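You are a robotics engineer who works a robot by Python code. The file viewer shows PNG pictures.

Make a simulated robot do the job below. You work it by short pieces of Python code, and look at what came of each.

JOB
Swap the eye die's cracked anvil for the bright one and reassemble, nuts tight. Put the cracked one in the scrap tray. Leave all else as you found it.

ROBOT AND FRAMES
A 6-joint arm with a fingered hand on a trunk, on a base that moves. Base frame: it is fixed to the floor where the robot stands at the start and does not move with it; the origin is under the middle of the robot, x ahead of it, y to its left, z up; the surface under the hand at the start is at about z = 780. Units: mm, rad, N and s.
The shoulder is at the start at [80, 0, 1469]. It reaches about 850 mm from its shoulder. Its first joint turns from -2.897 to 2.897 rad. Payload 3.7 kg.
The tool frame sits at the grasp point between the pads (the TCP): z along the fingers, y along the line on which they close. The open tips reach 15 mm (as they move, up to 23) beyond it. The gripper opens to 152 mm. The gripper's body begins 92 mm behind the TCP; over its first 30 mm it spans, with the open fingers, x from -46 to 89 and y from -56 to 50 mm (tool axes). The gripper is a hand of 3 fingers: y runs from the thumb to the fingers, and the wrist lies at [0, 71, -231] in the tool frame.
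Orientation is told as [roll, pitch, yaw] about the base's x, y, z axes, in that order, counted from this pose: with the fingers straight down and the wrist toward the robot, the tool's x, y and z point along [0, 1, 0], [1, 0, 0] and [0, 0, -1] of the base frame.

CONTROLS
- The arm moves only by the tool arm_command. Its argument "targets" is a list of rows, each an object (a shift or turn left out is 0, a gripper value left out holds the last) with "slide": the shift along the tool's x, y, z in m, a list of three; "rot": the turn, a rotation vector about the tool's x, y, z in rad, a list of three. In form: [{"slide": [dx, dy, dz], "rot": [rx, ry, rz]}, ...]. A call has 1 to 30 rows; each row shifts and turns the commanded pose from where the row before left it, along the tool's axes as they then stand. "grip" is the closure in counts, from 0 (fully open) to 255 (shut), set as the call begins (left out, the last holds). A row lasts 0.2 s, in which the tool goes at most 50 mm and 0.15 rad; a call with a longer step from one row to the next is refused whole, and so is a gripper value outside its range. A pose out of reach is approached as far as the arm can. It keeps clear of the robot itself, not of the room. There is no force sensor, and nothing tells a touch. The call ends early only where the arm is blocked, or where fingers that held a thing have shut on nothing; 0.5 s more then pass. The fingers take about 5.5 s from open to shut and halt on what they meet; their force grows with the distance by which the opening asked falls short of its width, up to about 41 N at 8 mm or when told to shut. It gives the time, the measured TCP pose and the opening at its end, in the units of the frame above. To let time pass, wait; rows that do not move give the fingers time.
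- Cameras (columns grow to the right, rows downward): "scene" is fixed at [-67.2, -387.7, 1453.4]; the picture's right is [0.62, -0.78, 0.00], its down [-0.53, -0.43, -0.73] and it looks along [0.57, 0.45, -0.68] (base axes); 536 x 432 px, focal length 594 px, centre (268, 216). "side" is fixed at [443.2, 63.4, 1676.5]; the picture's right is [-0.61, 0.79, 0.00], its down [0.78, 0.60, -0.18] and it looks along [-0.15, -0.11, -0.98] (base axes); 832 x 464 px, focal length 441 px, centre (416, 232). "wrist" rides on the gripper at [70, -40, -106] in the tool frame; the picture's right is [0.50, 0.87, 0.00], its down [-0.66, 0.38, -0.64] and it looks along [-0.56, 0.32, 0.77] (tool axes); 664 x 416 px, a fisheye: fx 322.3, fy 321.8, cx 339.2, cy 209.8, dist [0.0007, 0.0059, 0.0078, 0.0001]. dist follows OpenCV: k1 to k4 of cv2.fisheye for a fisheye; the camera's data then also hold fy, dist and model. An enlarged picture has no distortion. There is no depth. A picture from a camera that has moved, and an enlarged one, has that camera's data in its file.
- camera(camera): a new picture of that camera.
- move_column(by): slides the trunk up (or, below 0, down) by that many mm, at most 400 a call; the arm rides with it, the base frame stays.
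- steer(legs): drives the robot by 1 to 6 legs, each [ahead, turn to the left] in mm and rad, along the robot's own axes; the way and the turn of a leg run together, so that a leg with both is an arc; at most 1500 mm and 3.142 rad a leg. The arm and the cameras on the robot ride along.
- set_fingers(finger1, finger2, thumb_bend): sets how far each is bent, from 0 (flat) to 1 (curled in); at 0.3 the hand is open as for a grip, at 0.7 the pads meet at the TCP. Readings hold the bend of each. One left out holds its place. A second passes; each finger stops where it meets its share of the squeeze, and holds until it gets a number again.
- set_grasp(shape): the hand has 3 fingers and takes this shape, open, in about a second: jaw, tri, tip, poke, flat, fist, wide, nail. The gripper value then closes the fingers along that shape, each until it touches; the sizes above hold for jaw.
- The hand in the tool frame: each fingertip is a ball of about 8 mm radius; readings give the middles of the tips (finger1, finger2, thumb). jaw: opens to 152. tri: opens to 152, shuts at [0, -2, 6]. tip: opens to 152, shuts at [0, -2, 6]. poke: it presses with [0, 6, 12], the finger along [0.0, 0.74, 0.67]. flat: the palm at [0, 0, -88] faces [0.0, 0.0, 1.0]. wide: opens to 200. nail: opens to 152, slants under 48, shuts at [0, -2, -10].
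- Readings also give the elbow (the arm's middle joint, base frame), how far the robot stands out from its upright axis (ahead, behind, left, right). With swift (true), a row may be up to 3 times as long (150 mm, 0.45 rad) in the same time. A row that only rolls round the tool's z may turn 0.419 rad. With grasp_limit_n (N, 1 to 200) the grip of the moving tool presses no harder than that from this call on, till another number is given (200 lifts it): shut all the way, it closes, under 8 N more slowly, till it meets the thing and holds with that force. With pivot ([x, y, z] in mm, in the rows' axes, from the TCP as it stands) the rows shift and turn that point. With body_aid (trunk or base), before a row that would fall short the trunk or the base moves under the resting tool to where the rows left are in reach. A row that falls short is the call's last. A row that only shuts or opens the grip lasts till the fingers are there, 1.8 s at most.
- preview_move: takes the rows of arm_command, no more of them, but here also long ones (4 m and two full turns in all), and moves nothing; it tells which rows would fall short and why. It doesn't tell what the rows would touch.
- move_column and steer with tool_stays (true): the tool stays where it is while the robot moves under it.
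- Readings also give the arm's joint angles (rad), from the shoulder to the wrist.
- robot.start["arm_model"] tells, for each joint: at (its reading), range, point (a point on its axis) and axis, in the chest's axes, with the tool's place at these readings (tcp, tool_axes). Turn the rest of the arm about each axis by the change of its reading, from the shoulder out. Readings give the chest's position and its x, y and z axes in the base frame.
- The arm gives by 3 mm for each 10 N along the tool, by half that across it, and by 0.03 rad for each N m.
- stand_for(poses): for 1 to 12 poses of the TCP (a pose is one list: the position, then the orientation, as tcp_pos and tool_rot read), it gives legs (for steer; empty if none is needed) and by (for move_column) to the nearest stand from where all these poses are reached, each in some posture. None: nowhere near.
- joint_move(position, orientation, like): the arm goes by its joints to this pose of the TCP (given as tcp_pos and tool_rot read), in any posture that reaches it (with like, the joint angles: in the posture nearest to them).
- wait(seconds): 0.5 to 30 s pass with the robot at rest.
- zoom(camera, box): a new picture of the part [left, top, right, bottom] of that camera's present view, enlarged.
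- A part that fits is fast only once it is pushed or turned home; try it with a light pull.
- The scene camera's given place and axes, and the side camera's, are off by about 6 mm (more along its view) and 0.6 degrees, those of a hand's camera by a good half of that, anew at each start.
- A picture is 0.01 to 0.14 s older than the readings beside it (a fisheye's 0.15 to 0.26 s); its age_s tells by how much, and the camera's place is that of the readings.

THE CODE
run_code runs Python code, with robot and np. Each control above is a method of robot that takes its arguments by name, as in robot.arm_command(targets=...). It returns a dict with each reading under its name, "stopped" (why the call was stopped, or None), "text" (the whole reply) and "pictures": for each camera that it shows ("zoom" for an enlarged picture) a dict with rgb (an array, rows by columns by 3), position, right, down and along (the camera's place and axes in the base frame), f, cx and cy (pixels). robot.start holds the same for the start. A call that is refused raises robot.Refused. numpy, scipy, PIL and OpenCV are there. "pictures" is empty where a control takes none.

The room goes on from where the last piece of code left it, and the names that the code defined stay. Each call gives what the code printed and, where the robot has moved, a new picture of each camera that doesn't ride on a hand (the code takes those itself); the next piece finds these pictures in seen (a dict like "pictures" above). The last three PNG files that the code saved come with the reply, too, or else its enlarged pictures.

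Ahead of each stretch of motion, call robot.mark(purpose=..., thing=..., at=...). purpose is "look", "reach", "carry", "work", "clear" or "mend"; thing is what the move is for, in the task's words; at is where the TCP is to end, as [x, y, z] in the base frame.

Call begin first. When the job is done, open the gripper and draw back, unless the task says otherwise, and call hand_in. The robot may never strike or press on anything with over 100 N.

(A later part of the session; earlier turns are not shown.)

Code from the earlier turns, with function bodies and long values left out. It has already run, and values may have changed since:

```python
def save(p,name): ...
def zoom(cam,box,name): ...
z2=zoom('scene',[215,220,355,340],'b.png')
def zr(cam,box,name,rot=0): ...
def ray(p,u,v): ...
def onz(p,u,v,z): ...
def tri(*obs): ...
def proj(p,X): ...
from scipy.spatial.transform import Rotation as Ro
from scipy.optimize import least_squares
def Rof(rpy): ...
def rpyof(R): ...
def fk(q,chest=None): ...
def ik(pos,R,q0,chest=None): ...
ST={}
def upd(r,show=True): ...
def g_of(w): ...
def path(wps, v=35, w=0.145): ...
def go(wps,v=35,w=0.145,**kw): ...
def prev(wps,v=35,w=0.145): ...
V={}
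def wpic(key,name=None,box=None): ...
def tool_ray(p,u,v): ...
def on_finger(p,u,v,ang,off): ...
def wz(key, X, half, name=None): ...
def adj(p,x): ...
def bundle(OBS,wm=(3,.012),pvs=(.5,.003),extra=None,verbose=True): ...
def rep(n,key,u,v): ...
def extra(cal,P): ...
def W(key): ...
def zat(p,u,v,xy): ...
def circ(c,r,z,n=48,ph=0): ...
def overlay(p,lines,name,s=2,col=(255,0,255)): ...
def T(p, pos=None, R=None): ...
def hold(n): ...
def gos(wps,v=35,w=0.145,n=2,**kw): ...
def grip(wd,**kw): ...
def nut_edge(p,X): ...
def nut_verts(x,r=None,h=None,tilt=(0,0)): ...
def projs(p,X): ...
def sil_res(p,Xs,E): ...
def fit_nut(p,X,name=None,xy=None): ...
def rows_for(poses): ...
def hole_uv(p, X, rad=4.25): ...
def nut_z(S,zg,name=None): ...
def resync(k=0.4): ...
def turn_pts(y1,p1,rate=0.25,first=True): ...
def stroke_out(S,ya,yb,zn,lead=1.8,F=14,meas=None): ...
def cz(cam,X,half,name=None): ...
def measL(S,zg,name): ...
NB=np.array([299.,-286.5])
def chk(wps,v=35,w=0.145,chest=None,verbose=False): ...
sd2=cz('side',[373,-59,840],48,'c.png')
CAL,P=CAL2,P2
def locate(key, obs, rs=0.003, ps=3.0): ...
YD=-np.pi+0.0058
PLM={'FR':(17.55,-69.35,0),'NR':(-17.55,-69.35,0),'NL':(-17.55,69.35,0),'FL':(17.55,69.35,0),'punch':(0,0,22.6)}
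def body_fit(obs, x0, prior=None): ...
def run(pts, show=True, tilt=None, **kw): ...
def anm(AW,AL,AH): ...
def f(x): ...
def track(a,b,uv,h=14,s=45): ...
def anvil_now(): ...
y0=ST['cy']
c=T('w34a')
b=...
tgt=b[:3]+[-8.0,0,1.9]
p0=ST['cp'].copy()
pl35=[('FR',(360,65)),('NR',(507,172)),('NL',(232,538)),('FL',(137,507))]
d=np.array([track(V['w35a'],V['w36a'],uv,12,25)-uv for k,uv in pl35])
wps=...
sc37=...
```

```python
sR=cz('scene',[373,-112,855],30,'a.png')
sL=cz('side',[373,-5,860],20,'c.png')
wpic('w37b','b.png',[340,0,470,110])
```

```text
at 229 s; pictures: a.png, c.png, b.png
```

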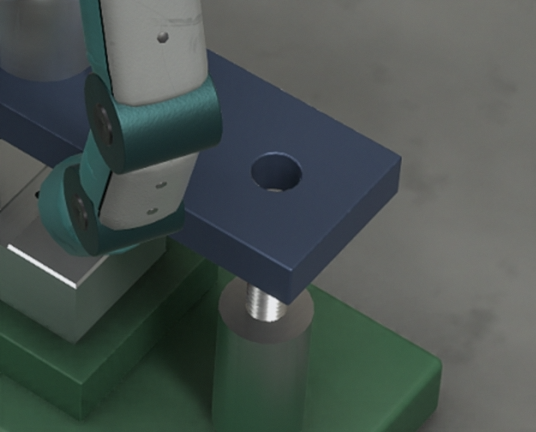

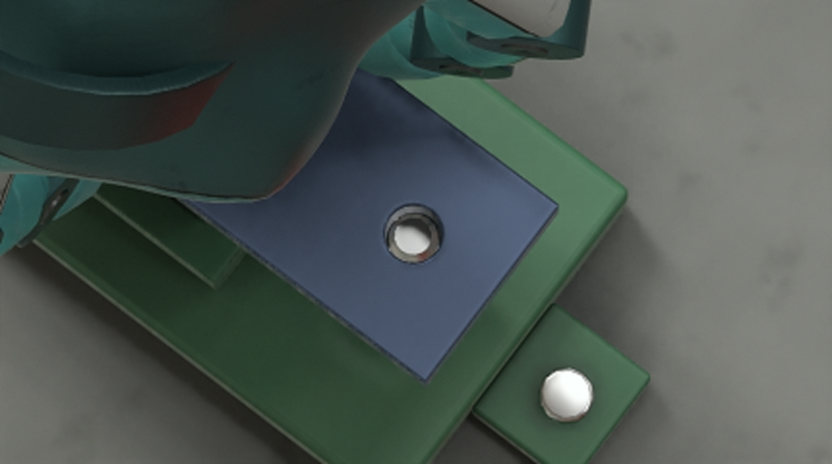

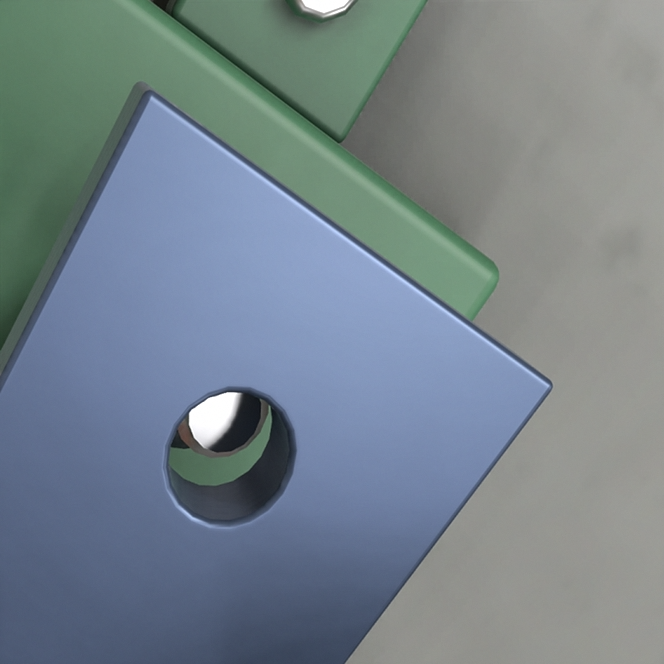

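```python
x=locate('w37a',[('boltR',(427,19)),('baNR',(488,131)),('w37b','studR',(225,414))])
c=T('w37a',x[:3],Rof(x[3:]));cb=T('w37b',x[:3],Rof(x[3:]))
PLM['hR']=(0,-53.66,0);PLM['hL']=(0,53.66,0)
ob=[(c,PLM[k],track(V['w35a'],V['w37a'],uv,8,8)) for k,uv in pl35[1:3]]+[(c,PLM['FR'],(361,65)),(c,PLM['FL'],(138,505)),(cb,PLM['hR'],(229.5,456)),(c,PLM['hL'],(202.5,496)),
 (sR,PLM['hR'],(277,171)),(sR,PLM['FR'],(402,158)),(sR,PLM['NR'],(292,270)),(sc37,PLM['hL'],(161,126)),(sc37,PLM['FL'],(159,87)),(sL,PLM['hL'],(413.5,233)),(sL,PLM['NL'],(559,205)),(sL,PLM['FL'],(425,381))]
b=body_fit(ob,[373,-59,866,0,0,0]);Rb=Ro.from_euler('xyz',b[3:]).as_matrix()
for h,s_ in (('hR','studR'),('hL','studL')): print(h,b[:3]+Rb@(np.array(PLM[h])+[0,0,-9.3])-P[s_])
print('side stud L',onz(sL,412,238,853.05),'hole',onz(sL,413.5,233,b[2]))
print('wrist R hole',onz(cb,229.5,456,b[2]),onz(cb,225,414,853.1))
```

```text
located [366.73 -59.16 867.5 ] [0.0001, -0.0064, -3.1426] rms px 0.64 read [365.6 -59.5 868.5] [0.002, -0.006, -3.138]
weak track (232, 538) 0.8079064
body [374.06 -58.23 865.34] [-0.0078, 0.0269, 0.011] rms 1.21
hR [0.98 0.76 3.36]
hL [0.39 0.74 2.57]
side stud L [373.03  -5.08 853.05] hole [373.36  -4.3  865.34]
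wrist R hole [ 374.56 -112.06  865.34] [ 373.43 -112.7   853.1 ]
at 229 s; pictures: none, as the robot has not moved
```

```python
p0=ST['cp'].copy();yp=YD-0.005
gos([(p0+[-0.8,-0.7,-1.2],yp,0.8),(p0+[-0.8,-0.7,-10],yp,2.2)],n=1,tilt=[0.02,0,0])
wpic('w38a','b.png',[180,0,520,340]);s=cz('scene',[373,-59,850],62,'c.png')
for uv,S in (((161,126),P['studL']),((380,251),P['studR'])): print(zat(s,*track(sc37,s,uv,14),S))
```

```text
t 230.8 pos [365.5 -60.2 858.6] rpy [0.002, 0.013, 3.138] cmd [364.5 -59.9 860. ] -3.141 w 39.5 stop None 
   tips [[28.2, 15.9, 7.2], [-27.4, 16.6, 7.2], [0.5, -31.2, 8.6]] q [0.204, -0.009, 0.0, 1.531, 0.173, -0.827, 2.869] chest [-75.4, 0.8, 1477.4]
weak track (161, 126) 0.4946931
[379.35 -13.15 881.69]
weak track (380, 251) 0.5755942
[ 373.41 -112.7   855.58]
at 231 s; pictures: scene, side, b.png, c.png
```

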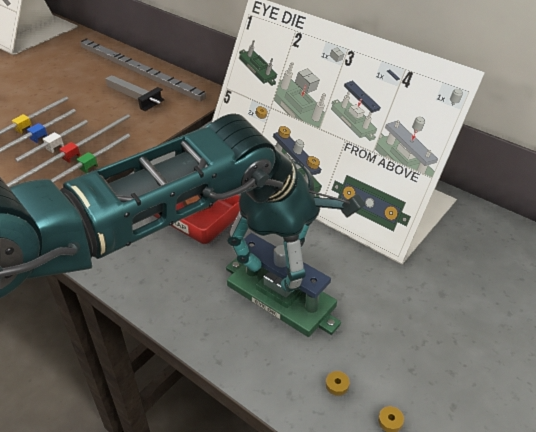

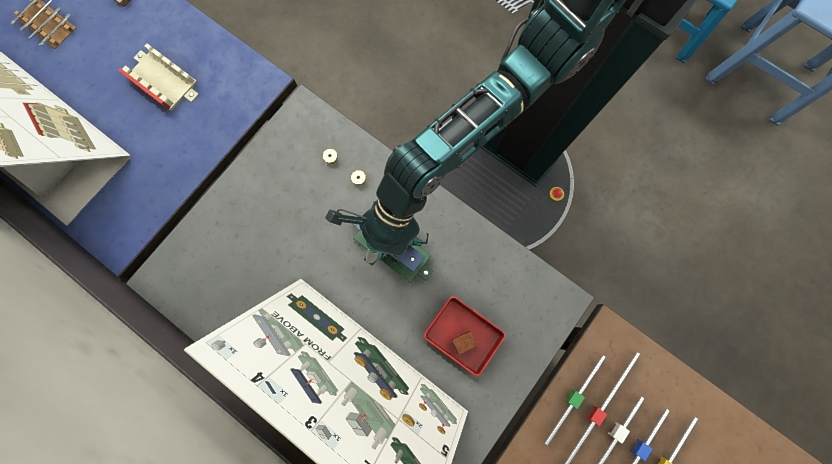

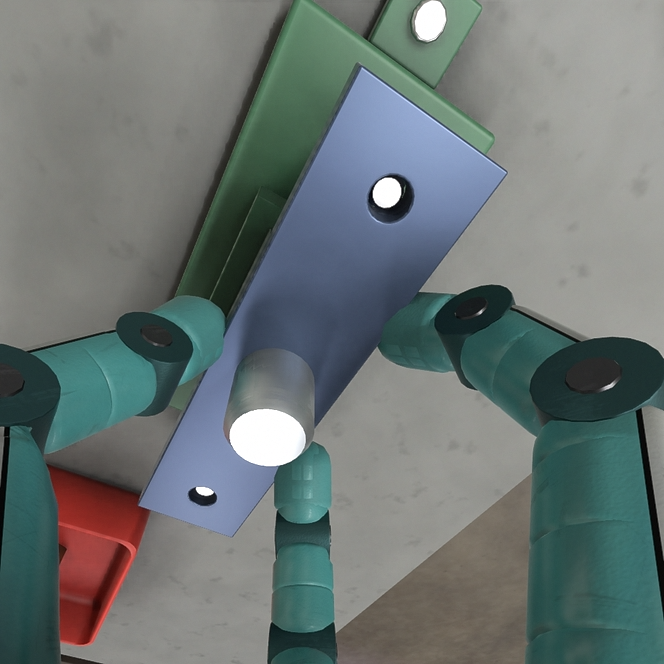

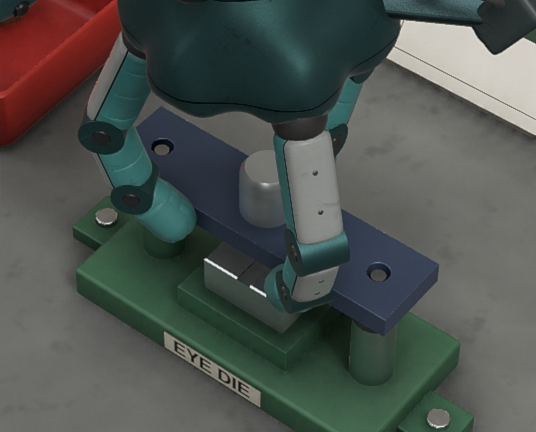

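```python
p0=ST['cp'].copy()
gos([(p0+[0,0,-12],yp,4),(p0+[0,0,-18],yp,2)],n=1)
wpic('w39a','b.png',[180,0,520,340])
z2n=zoom('scene',[215,220,355,340],'c.png')
for n,uv in (('punch',(256,138)),('plNR',(378,294)),('plFR',(430,237))): print(n,track(z2,z2n,uv,16)-uv)
```

```text
t 232.4 pos [364.9 -60.4 841.7] rpy [0.002, 0.015, 3.138] cmd [364.5 -59.9 842. ] -3.141 w 39.4 stop None 
   tips [[28.2, 15.9, 7.2], [-27.4, 16.6, 7.2], [0.5, -31.2, 8.6]] q [0.201, 0.003, 0.0, 1.452, 0.182, -0.759, 2.857] chest [-75.6, 0.8, 1477.5]
weak track (256, 138) 0.46907443
punch [-12.19 -28.96]
plNR [-1.79 -0.95]
plFR [-1.39 -0.16]
at 232 s; pictures: scene, side, b.png, c.png
```

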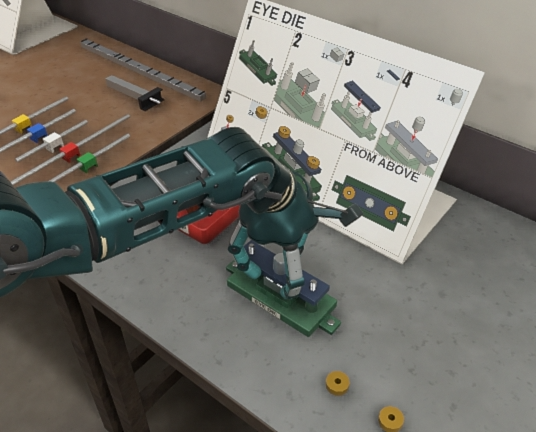

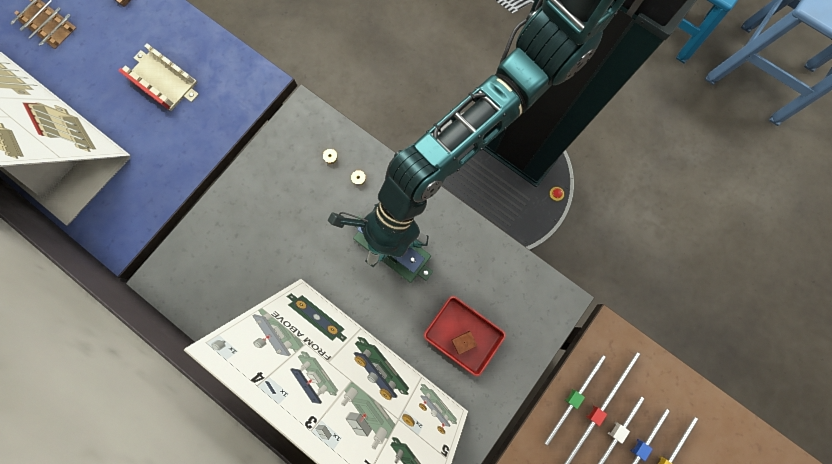

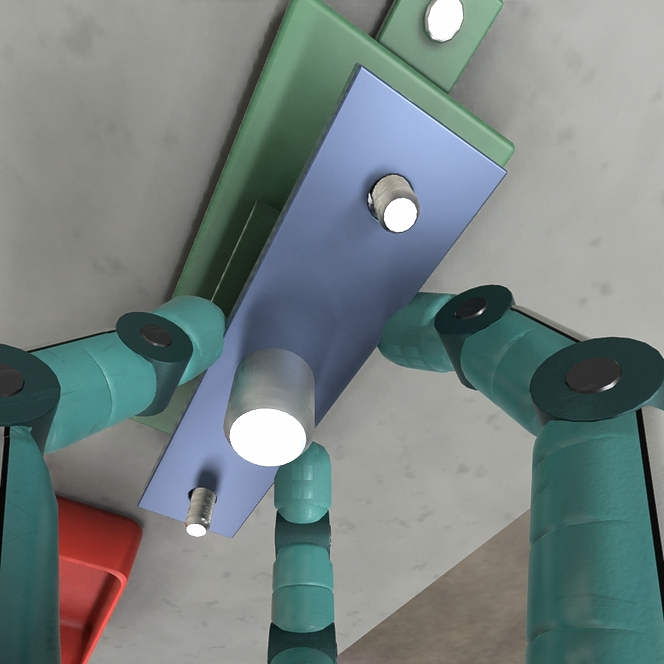

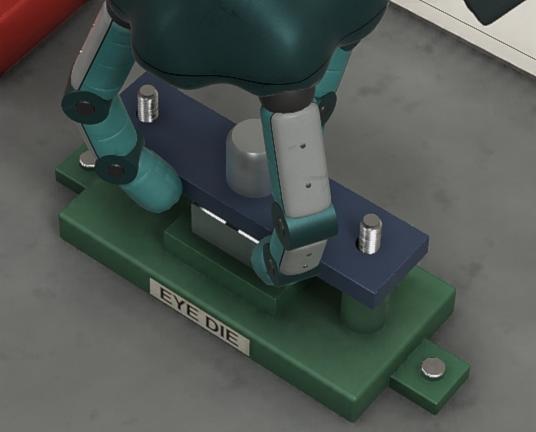

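```python
robot.mark(purpose='clear',thing='guide plate with the punch',at=[364,-60,885])
r=upd(robot.set_fingers(finger1=0.545,finger2=0.545,thumb_bend=0.535))
go([([364,-60,858],yp,16),([361,-64,884],yp,28)])
robot.mark(purpose='reach',thing='right nut of the eye die',at=[*NB,798])
wps=[([330,-150,888],-3.1),([302,-272,845],-3.05),([*NB,818],-3.05,16)]
if chk(wps)>0:
    gos(wps,tilt=[0,0,0],grip=g_of(41))
    wz('w40a',[*NB,797],100,'b.png')
    f=fit_nut(T('w40a'),[*NB,797]);print(f)
    c,s=hole_uv(T('w40a'),f[:3]);print(onz(T('w40a'),*c,797),s)
    sd7=cz('side',[373,-59,840],48,'c.png')
```

```text
t 233.4 pos [365.1 -61.  840. ] rpy [0.004, 0.015, 3.138] cmd [364.5 -59.9 842. ] -3.141 w 54.9 stop None 
   tips [[34.1, 19.6, 5.9], [-33.7, 21.1, 5.7], [0.0, -41.5, 6.5]] q [0.202, 0.003, 0.0, 1.449, 0.185, -0.756, 2.852] chest [-75.4, -0.5, 1477.2]
t 234.6 pos [361.  -65.  882.9] rpy [0.002, 0.015, 3.138] cmd [361. -64. 884.] -3.141 w 54.6 stop None 
   tips [[34.0, 20.1, 5.5], [-33.0, 19.7, 5.7], [0.0, -41.5, 6.5]] q [0.218, -0.026, 0.0, 1.644, 0.171, -0.922, 2.873] chest [-75.3, -0.5, 1477.2]
margin 0.275 end q [ 0.92  0.28  0.    0.99  0.71 -0.99  1.81]
t 237.1 pos [ 297.9 -287.1  818.4] rpy [0.003, -0.006, -3.056] cmd [ 299.  -286.5  818. ] -3.05 w 40.4 stop None 
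   tips [[25.1, 14.1, 5.9], [-25.4, 14.4, 6.1], [-0.4, -29.7, 6.4]] q [0.915, 0.279, 0.0, 0.995, 0.703, -0.981, 1.822] chest [-75.5, -0.4, 1477.2]
[ 299.12 -285.91  797.73    4.86    0.92  559.  ]
[ 299.01 -285.78  797.  ] 43.146184850409725
at 237 s; pictures: scene, side, b.png, c.png
```

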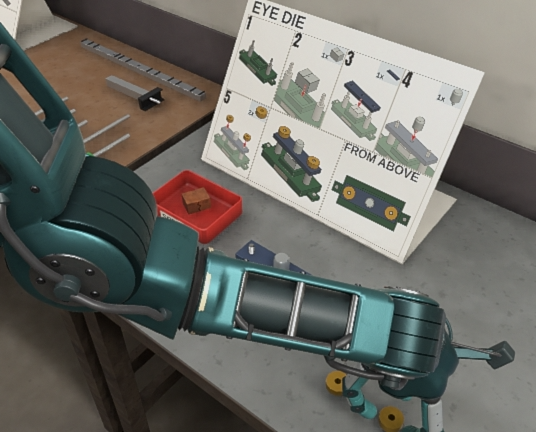

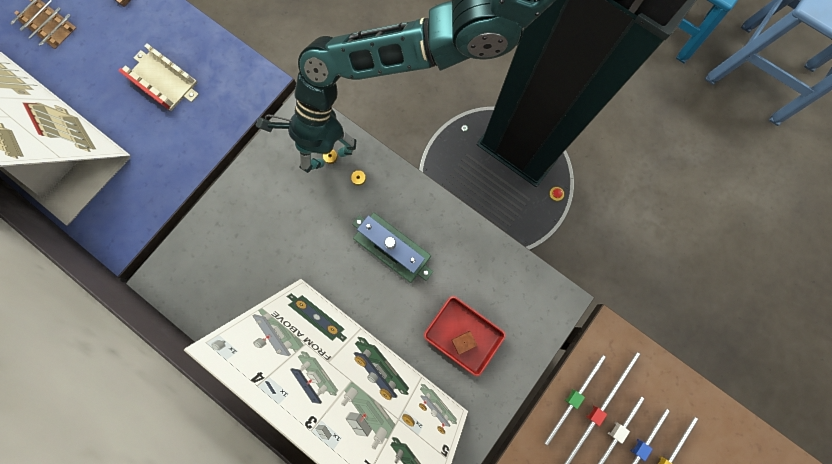

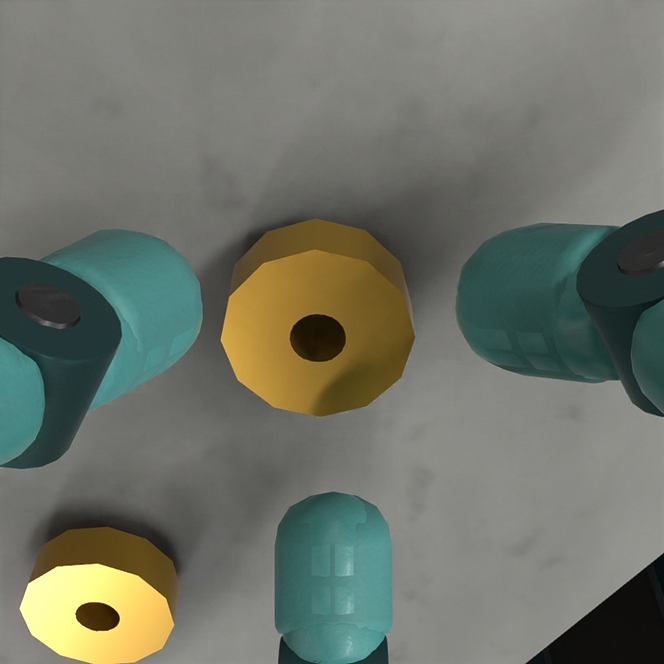

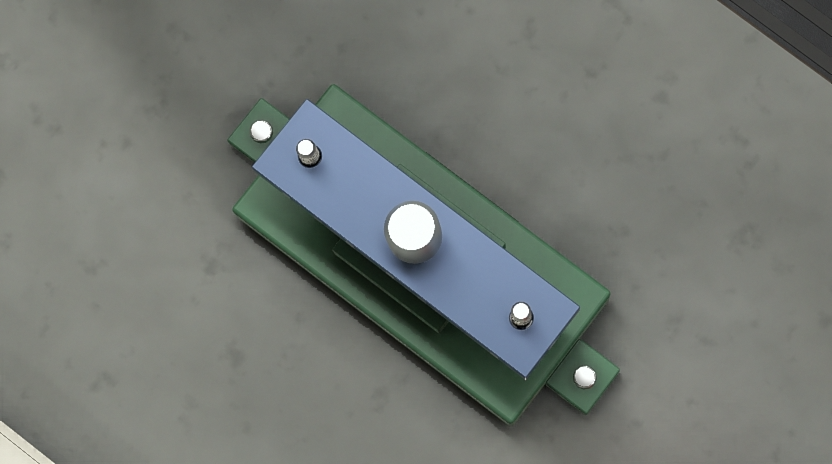

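```python
ST['cp']=ST['p'].copy()
go([([299.2,-286.0,806],-3.05,7),([299.2,-286.0,798.3],-3.05,4)])
r=grip(18,grasp_limit_n=14)
wpic('w41a','a.png',[237,85,437,285])
SR=P['studR'][:2].copy()
wps=[([299.2,-286,812],-3.05,7),([305,-270,845],-2.6),([335,-185,878],-1.5),([362,-135,877],-0.55),([*SR,875],-0.02,10)]
ok=chk(wps)
if ok>0 and 22<r['grip_width']<32:
    prev(wps)
    robot.mark(purpose='carry',thing='right nut of the eye die',at=[*SR,859])
    gos(wps,n=3)
    wpic('w42a','b.png',[237,85,437,285]);wpic('w42b',None,[180,0,520,340]);s42=cz('scene',[*SR,858],32,'c.png')
```

```text
t 238.4 pos [ 299.1 -285.6  797.9] rpy [0.004, -0.006, -3.056] cmd [ 299.2 -286.   798.3] -3.05 w 40.4 stop None 
   tips [[25.1, 14.1, 5.9], [-25.4, 14.4, 6.1], [-0.4, -29.7, 6.4]] q [0.909, 0.321, 0.0, 0.843, 0.754, -0.895, 1.738] chest [-75.3, -0.7, 1477.2]
t 239.5 pos [ 298.8 -285.5  797.5] rpy [0.003, -0.006, -3.056] cmd [ 299.2 -286.   798.3] -3.05 w 28.0 stop None 
   tips [[17.9, 10.0, 5.4], [-17.4, 9.9, 5.8], [0.6, -20.4, 4.9]] q [0.911, 0.323, 0.0, 0.841, 0.756, -0.894, 1.735] chest [-75.3, -0.6, 1477.2]
   [ 354.29 -149.29  877.29] -0.82 [ 0.47  0.51  0.    0.86  0.25 -2.02  0.39] 0.0 -0.011
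   [ 358.14 -142.14  877.14] -0.69 [ 0.43  0.52  0.    0.83  0.18 -2.03  0.28] 0.0 -0.018
   [ 362. -135.  877.] -0.55 [ 0.39  0.54  0.    0.8   0.11 -2.03  0.17] 0.0 -0.02
   [ 364.86 -129.43  876.5 ] -0.42 [ 0.36  0.55  0.    0.78  0.04 -2.03  0.07] 0.0 -0.018
   [ 367.71 -123.86  876.  ] -0.29 [ 0.32  0.55  0.    0.77 -0.03 -2.02 -0.04] 0.0 -0.012
   [ 370.57 -118.29  875.5 ] -0.15 [ 0.29  0.56  0.    0.76 -0.1  -2.01 -0.14] 0.0 -0.002
margin -0.02 end q [ 0.25  0.55  0.    0.76 -0.16 -2.   -0.25]
at 239 s; pictures: scene, side, a.png
```

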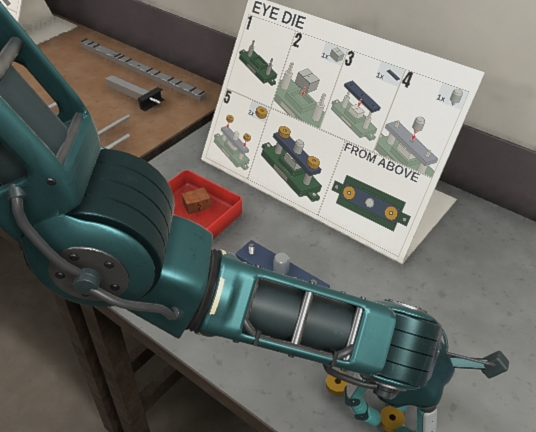

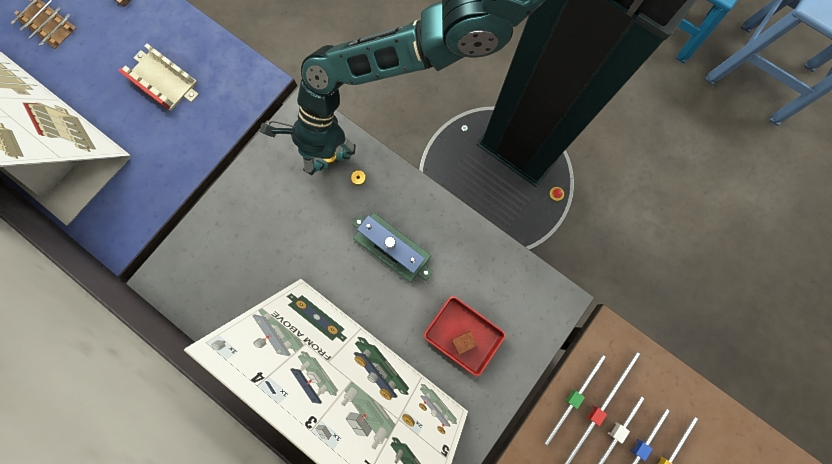

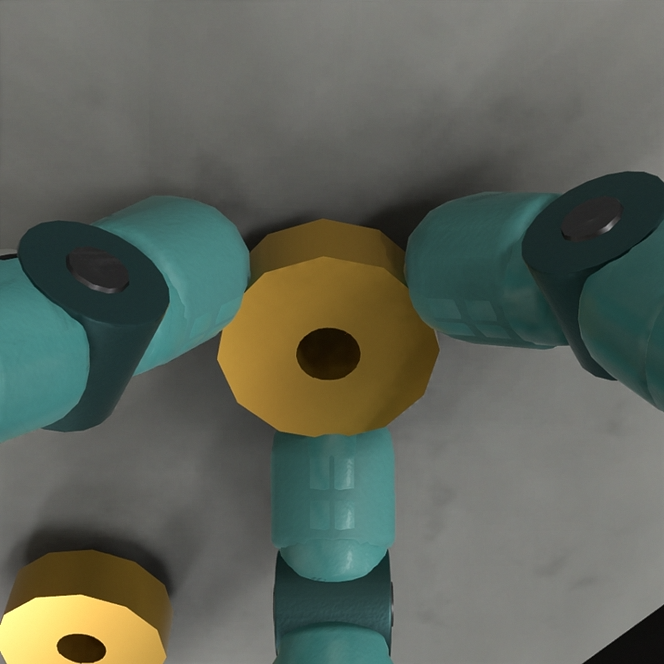

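```python
wps=[([299.2,-286,812],-3.05,7),([305,-270,845],-2.6),([345,-190,870],-1.5),([367,-146,873],-0.55),([*SR,873],-0.02,10)]
ok=chk(wps)
if ok>0:
    prev(wps)
    robot.mark(purpose='carry',thing='right nut of the eye die',at=[*SR,859])
    gos(wps,n=3)
    wpic('w42a','b.png',[237,85,437,285]);wpic('w42b','a.png',[180,0,520,340]);s42=cz('scene',[*SR,858],32,'c.png')
```

```text
margin 0.024 end q [ 0.25  0.56  0.    0.74 -0.16 -1.98 -0.25]
every row is in reach
fingertips at the last pose, as now bent (base frame): [[385.0, -95.0, 865.0], [384.0, -131.0, 865.0], [354.0, -112.0, 866.0]]
t 245.6 pos [ 374.1 -114.1  870.2] rpy [-0.006, 0.011, -0.021] cmd [ 373.43 -112.72  873.  ] -0.02 w 27.5 stop None 
   tips [[16.9, 10.4, 4.8], [-17.4, 9.9, 5.8], [0.3, -20.1, 4.7]] q [0.248, 0.588, 0.0, 0.675, -0.166, -1.953, -0.232] chest [-75.2, -0.3, 1477.2]
at 246 s; pictures: scene, side, b.png, a.png, c.png
```

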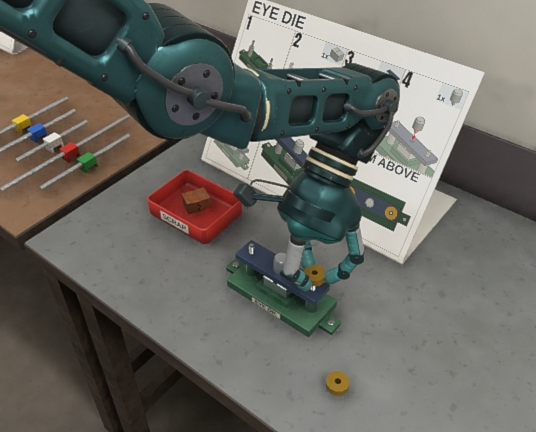

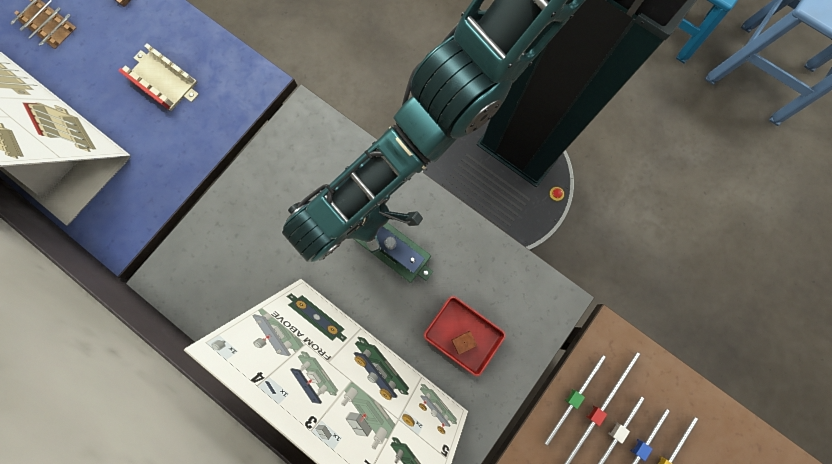

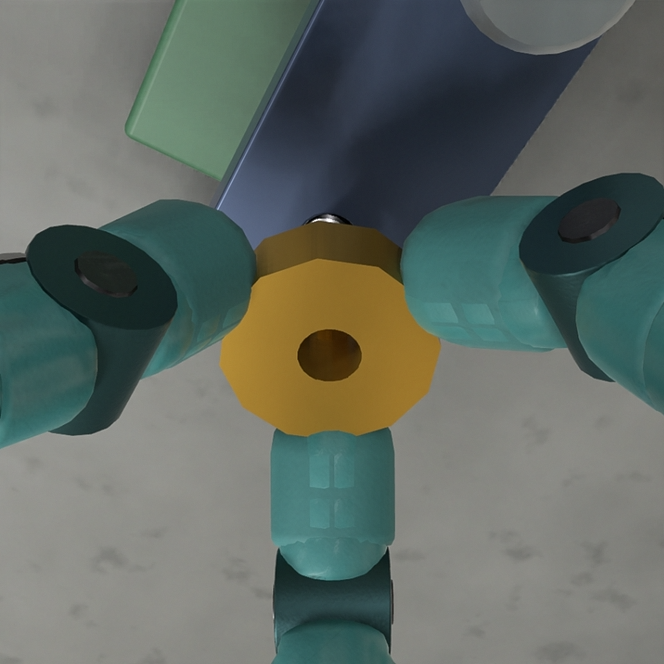

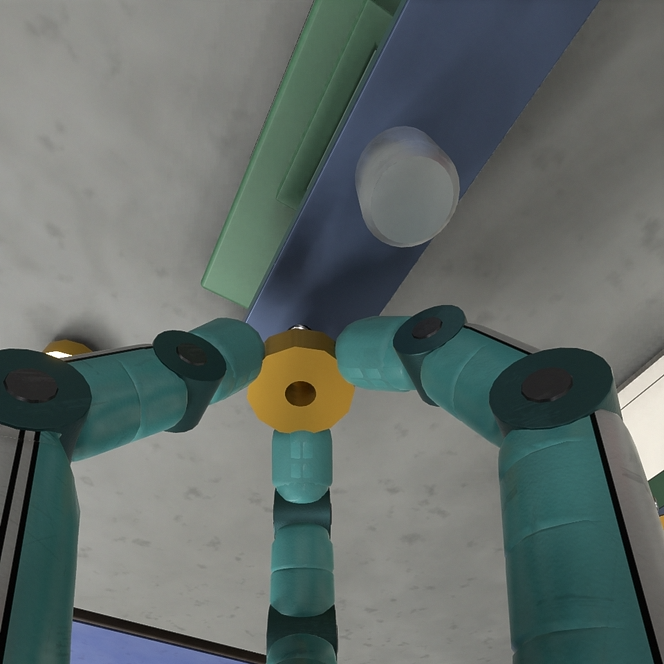

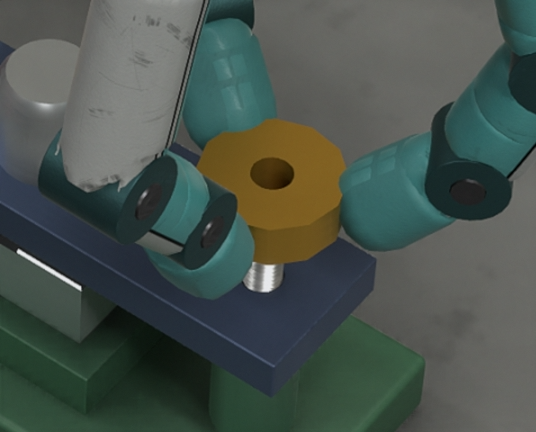

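```python
def nut_pose(cams,X):
    Es=[nut_edge(p,X) for p in cams];Hs=[hole_uv(p,X)[0] for p in cams];best=None
    for ph in (0,.13,.26,.39):
        def f(x):
            v=nut_verts(x[:4],tilt=x[4:6]);r=[]
            for p,E,h in zip(cams,Es,Hs): r+=[sil_res(p,v,E),np.tile(proj(p,x[:3])-h,40)]
            return np.concatenate(r)
        s=least_squares(f,np.r_[X,ph,0,0],loss='cauchy',x_scale=[1,1,1,.1,.1,.1])
        if best is None or s.cost<best.cost: best=s
    x=best.x;bot=x[:3]+Ro.from_rotvec([*x[4:6],0]).as_matrix()@[0,0,-15.3]
    print('nut top',x[:3],'tilt',np.round(x[4:6],3).tolist(),'bottom',bot,'med',np.median(np.abs(best.fun)).round(2));return x,bot
Pp=P['punch']+onz(sd7,*track(sd2,sd7,(411,224),26),861.6)-onz(sd2,411,224,861.6);print(Pp)
x=locate('w42b',[('w42a','baNR',(126,131)),(Pp,(410,203))])
c=T('w42a',x[:3],Rof(x[3:]))
print('stud base near edge',projs(c,circ(SR,3.95,839))[:,1].min(),proj(c,[*SR,839]))
X=tri((c,329.5,355),(s42,272,173))[0];print(X)
xn,bot=nut_pose([c,s42],X);print('err',bot-P['studR'])
v=nut_verts(xn[:4],tilt=xn[4:]);L=[v[list(range(12))+[0]],v[list(range(12,24))+[12]],circ(SR,3.95,839),circ(SR,3,853.1)]
overlay(c,L,'a.png',1);overlay(s42,L,'b.png',1)
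```

```text
[373.53 -58.54 861.58]
located [ 374.74 -111.81  870.82] [-0.0079, 0.01, -0.0126] rms px 0.46 read [ 374.1 -114.1  870.2] [-0.006, 0.011, -0.021]
stud base near edge 217.43495989943403 [322.49 239.9 ]
[ 375.02 -112.12  868.77]
nut top [ 375.11 -112.41  868.86] tilt [-0.043, 0.027] bottom [ 374.7  -113.06  853.58] med 0.99
err [ 1.27 -0.33  0.48]
at 246 s; pictures: a.png, b.png
```

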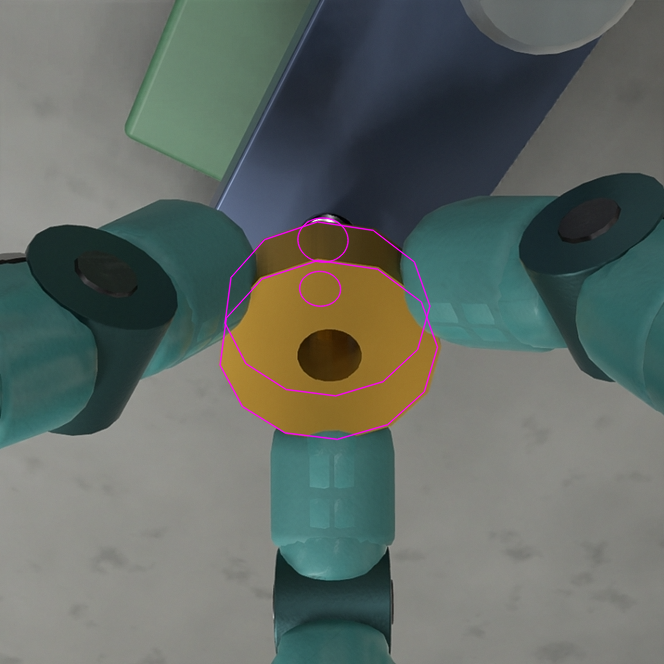

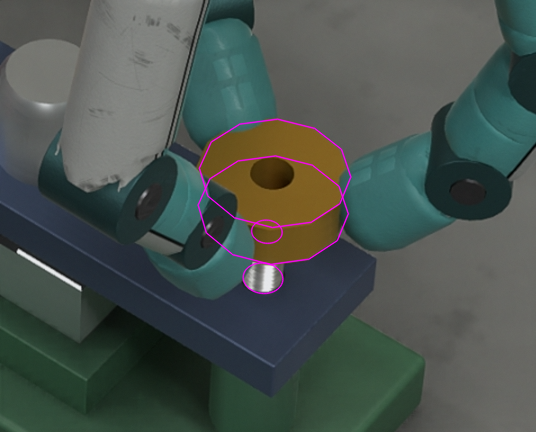

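```python
ST['cp']=np.array([*(SR+[1.2,-0.2]),870.7])
ST['cR']=Ro.from_rotvec([-0.004,0.007,0]).as_matrix()@ST['cR']
y0=ST['cy']
gos([([*SR,870.7],y0,1),([*SR,859.3],y0,1.7)],n=1)
wpic('w43a','b.png',[237,85,437,285]);print(nut_z(SR,859,'c.png'))
```

```text
t 248.1 pos [ 372.5 -113.6  859.3] rpy [0.003, 0.0, -0.021] cmd [ 373.43 -112.72  859.3 ] -0.02 w 27.1 stop None 
   tips [[16.9, 10.4, 4.8], [-17.4, 9.9, 5.8], [0.3, -20.1, 4.7]] q [0.255, 0.6, 0.0, 0.611, -0.157, -1.892, -0.232] chest [-75.4, -0.8, 1477.2]
(np.float64(858.1660079412816), -0.04, np.float64(29.4))
at 248 s; pictures: scene, side, b.png, c.png
```

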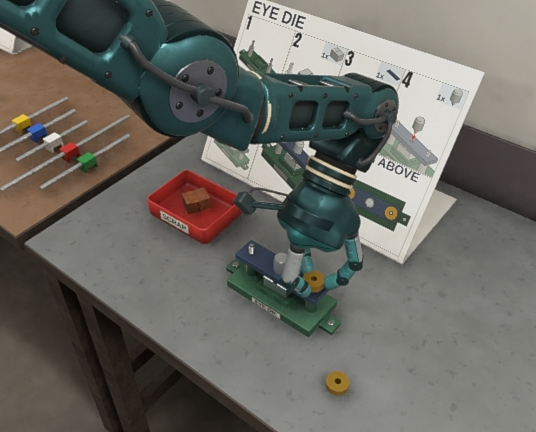

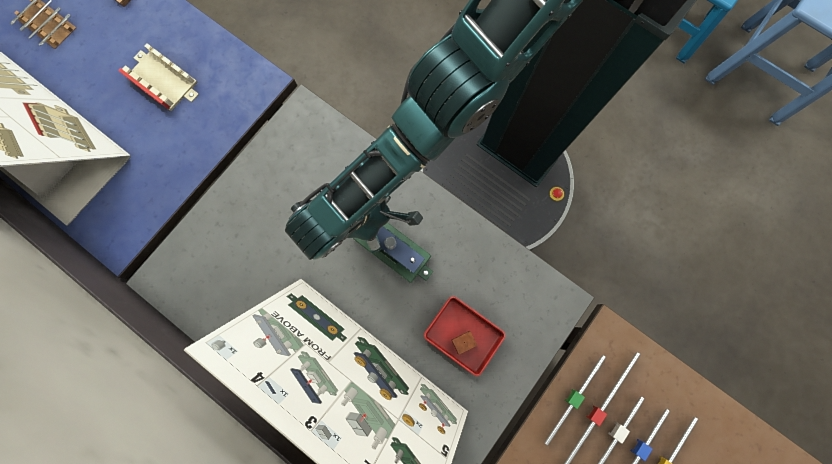

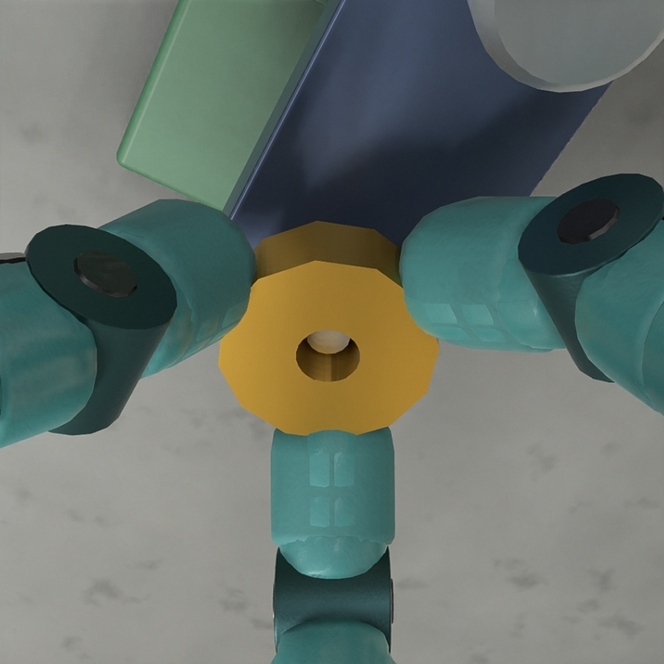

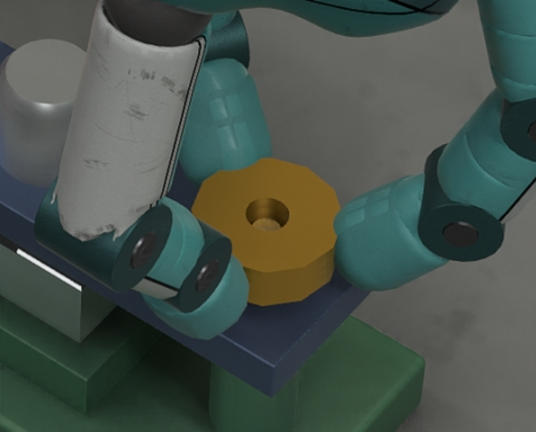

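```python
robot.mark(purpose='work',thing='right nut of the eye die (screw on)',at=[*SR,856])
SRm=np.array([373.6,-112.6])
def phase(key,S,z):
    p=wpic(key,None,[237,85,437,285]);f=fit_nut(T(p),[*ST['p'][:2],z]);return f[3]
r=run(turn_pts(-3.19,ST['cp']+[0,0,-1.2],rate=0.2))
wpic('w44a','a.png',[237,85,437,285])
r=grip(36)
resync(.3)
r=run(turn_pts(-0.05,[*SR,857.5+1.3]))
wpic('w45a','b.png',[237,85,437,285]);print(nut_z(SRm,857.5,'c.png'),fit_nut(ST['last'],[*SRm,857.5],xy=SRm))
```

```text
t 252.0 pos [ 372.2 -113.2  860.1] rpy [-0.005, 0.0, 3.088] cmd [ 373.43 -112.72  858.1 ] -3.19 w 27.5 stop None 
   tips [[16.9, 10.4, 4.8], [-16.9, 10.0, 4.5], [0.3, -20.1, 4.7]] q [0.351, 0.068, 0.0, 1.445, 0.255, -0.855, 2.742] chest [-77.7, -0.9, 1475.5]
t 252.9 pos [ 372.8 -111.3  858.6] rpy [-0.003, -0.002, 3.09] cmd [ 373.43 -112.72  858.1 ] -3.19 w 33.2 stop None 
   tips [[20.9, 11.5, 5.5], [-19.0, 12.6, 5.3], [0.3, -23.6, 5.6]] q [0.347, 0.068, 0.0, 1.443, 0.253, -0.853, 2.744] chest [-75.4, 0.4, 1476.4]
t 256.1 pos [ 373.9 -112.6  859.8] rpy [0.005, 0.004, -0.047] cmd [ 373.43 -112.72  858.8 ] -0.05 w 36.8 stop None 
   tips [[23.4, 13.0, 5.9], [-23.0, 13.8, 5.9], [0.2, -26.1, 6.2]] q [0.262, 0.618, 0.0, 0.574, -0.138, -1.88, -0.211] chest [-75.7, 0.6, 1476.4]
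(np.float64(857.2812714122705), -0.01, np.float64(31.4)) [ 373.6  -112.6   857.5     4.09    1.66  334.  ]
at 256 s; pictures: scene, side, a.png, b.png, c.png
```

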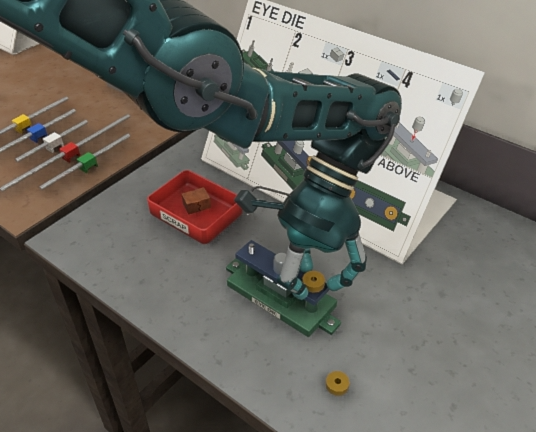

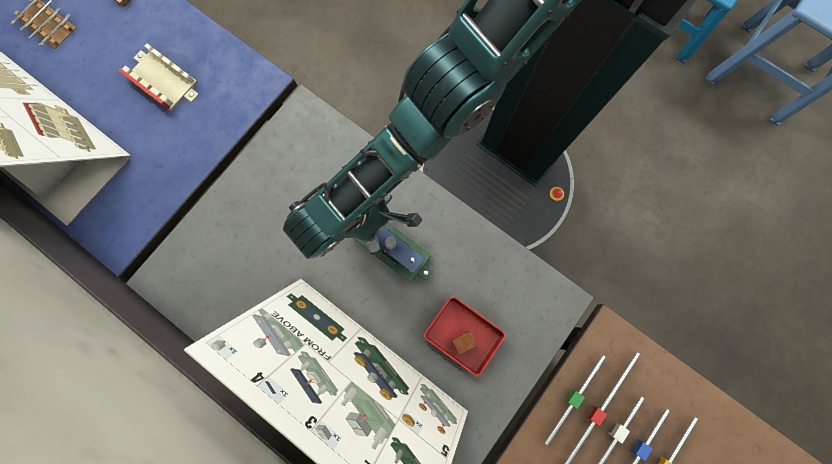

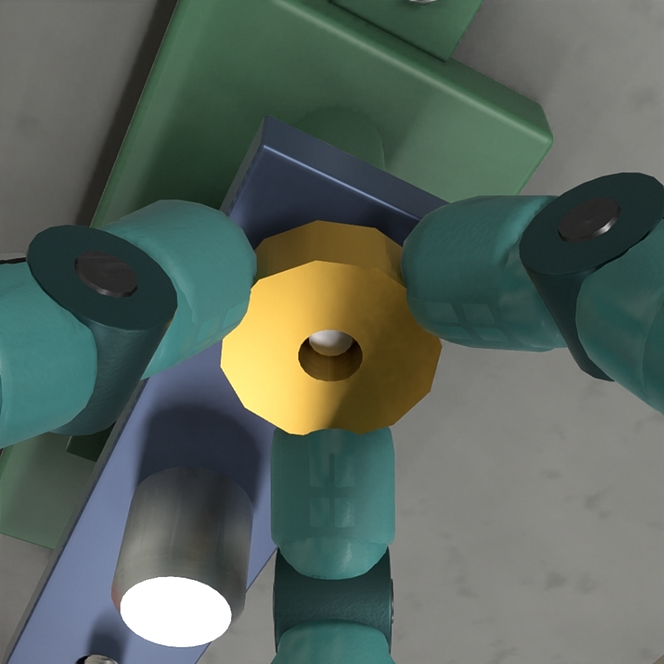

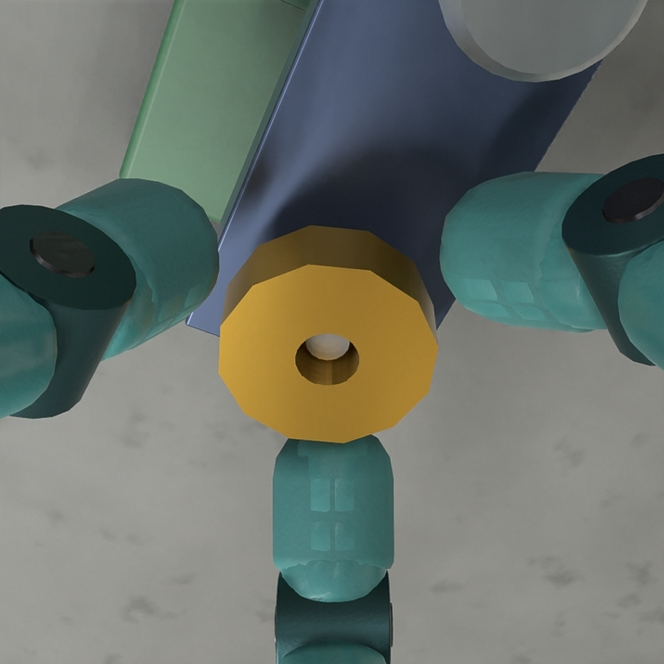

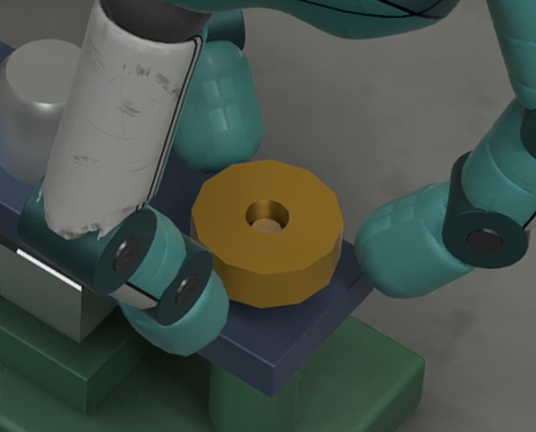

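```python
def stroke_in(S,Sm,ya,yb,zn,F=14,meas=None):
    r=grip(18,show=False,grasp_limit_n=F)
    if r['stopped']: return None
    r=run(turn_pts(yb,ST['cp']+[0,0,-0.6],first=False),show=False)
    if r['stopped']: return None
    lag=(r['tool_rot'][2]-yb+np.pi)%(2*np.pi)-np.pi;w=r['grip_width']
    r=grip(36,show=False)
    if r['stopped']: return None
    e=ST['p']-ST['cp'];resync(.3)
    r=run(turn_pts(ya,[*S,zn-0.62+1.5]),show=False)
    if r['stopped']: return None
    z=nut_z(Sm,zn-0.6,'c.png');f=fit_nut(ST['last'],[*Sm,zn-.6],xy=Sm)
    print('t',r['clock'],'lag',round(lag,3),'w',w,'err',e,ST['p']-ST['cp'],'q4',ST['q'][3],'nut',np.round(z,2),f[2:5])
    return z[0]
zn=857.28
for i in range(3):
    z=stroke_in(SR,SRm,-0.05,-3.19,zn)
    if z is None: break
    d=zn-z;zn=z
    if not .45<d<.8: print('odd',d);break
```

```text
t 265.3 lag -0.005 w 26.7 err [-0.93 -0.38 -1.2 ] [0.97 0.22 0.94] q4 0.546 nut [856.68  -0.02  34.5 ] [856.88   8.44   1.51]
t 274.3 lag -0.006 w 25.3 err [ 0.37 -0.08  0.84] [ 0.47 -0.78  0.34] q4 0.571 nut [856.12  -0.02  35.3 ] [856.25  10.22   1.63]
t 282.8 lag -0.006 w 27.8 err [ 0.57 -0.78  0.54] [-0.33  0.62 -0.5 ] q4 0.55 nut [855.46  -0.01  35.7 ] [855.64  11.43   1.71]
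at 283 s; pictures: scene, side, c.png
```

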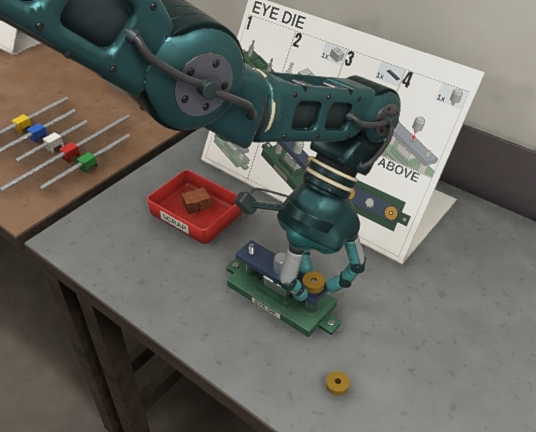

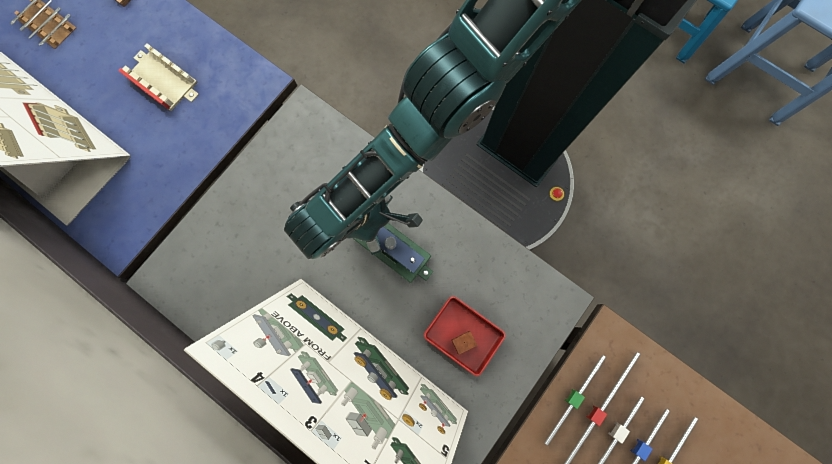

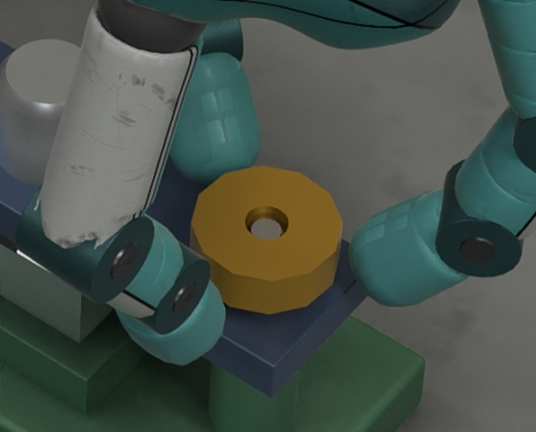

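```python
def hand_phase(key,name=None):
    p=wpic(key,name,[237,85,437,285]);c=T(p,[0,0,0],Rof([0,0,0]))
    E=nut_edge(c,[0,0,-1]);best=None
    for ph in np.arange(0,.52,.065):
        s=least_squares(lambda x:sil_res(c,nut_verts(x),E),[0,0,-1,ph],loss='cauchy',x_scale=[1,1,1,.1])
        if best is None or s.cost<best.cost: best=s
    return np.r_[best.x[:3],np.degrees(best.x[3])%30]
r=grip(18,grasp_limit_n=40)
print(hand_phase('t0','a.png'))
pts=turn_pts(-3.19,ST['cp']+[0,0,-0.6],first=False,rate=.2)
run(pts+pts[-1:])
print(hand_phase('t1','b.png'));cz('scene',[*SR,858],32,'c.png');
```

```text
t 284.6 pos [ 371.7 -113.7  855.5] rpy [0.004, 0.003, -0.051] cmd [ 373.43 -112.72  857.  ] -0.05 w 26.5 stop None 
   tips [[15.6, 9.1, 4.6], [-16.0, 9.7, 5.1], [0.3, -19.2, 4.9]] q [0.258, 0.62, 0.0, 0.557, -0.138, -1.864, -0.202] chest [-74.9, -1.0, 1476.1]
[-0.26 -0.29  1.59 13.01]
t 288.3 pos [ 371.9 -113.7  855.3] rpy [-0.004, 0.005, 3.087] cmd [ 373.43 -112.72  856.4 ] -3.19 w 26.6 stop None 
   tips [[15.6, 9.1, 4.6], [-16.0, 9.7, 5.1], [-0.1, -19.9, 5.2]] q [0.354, 0.068, 0.0, 1.431, 0.265, -0.838, 2.733] chest [-74.7, -1.4, 1477.7]
[ 0.4  -0.17  1.17 13.53]
at 288 s; pictures: scene, side, a.png, b.png, c.png
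```

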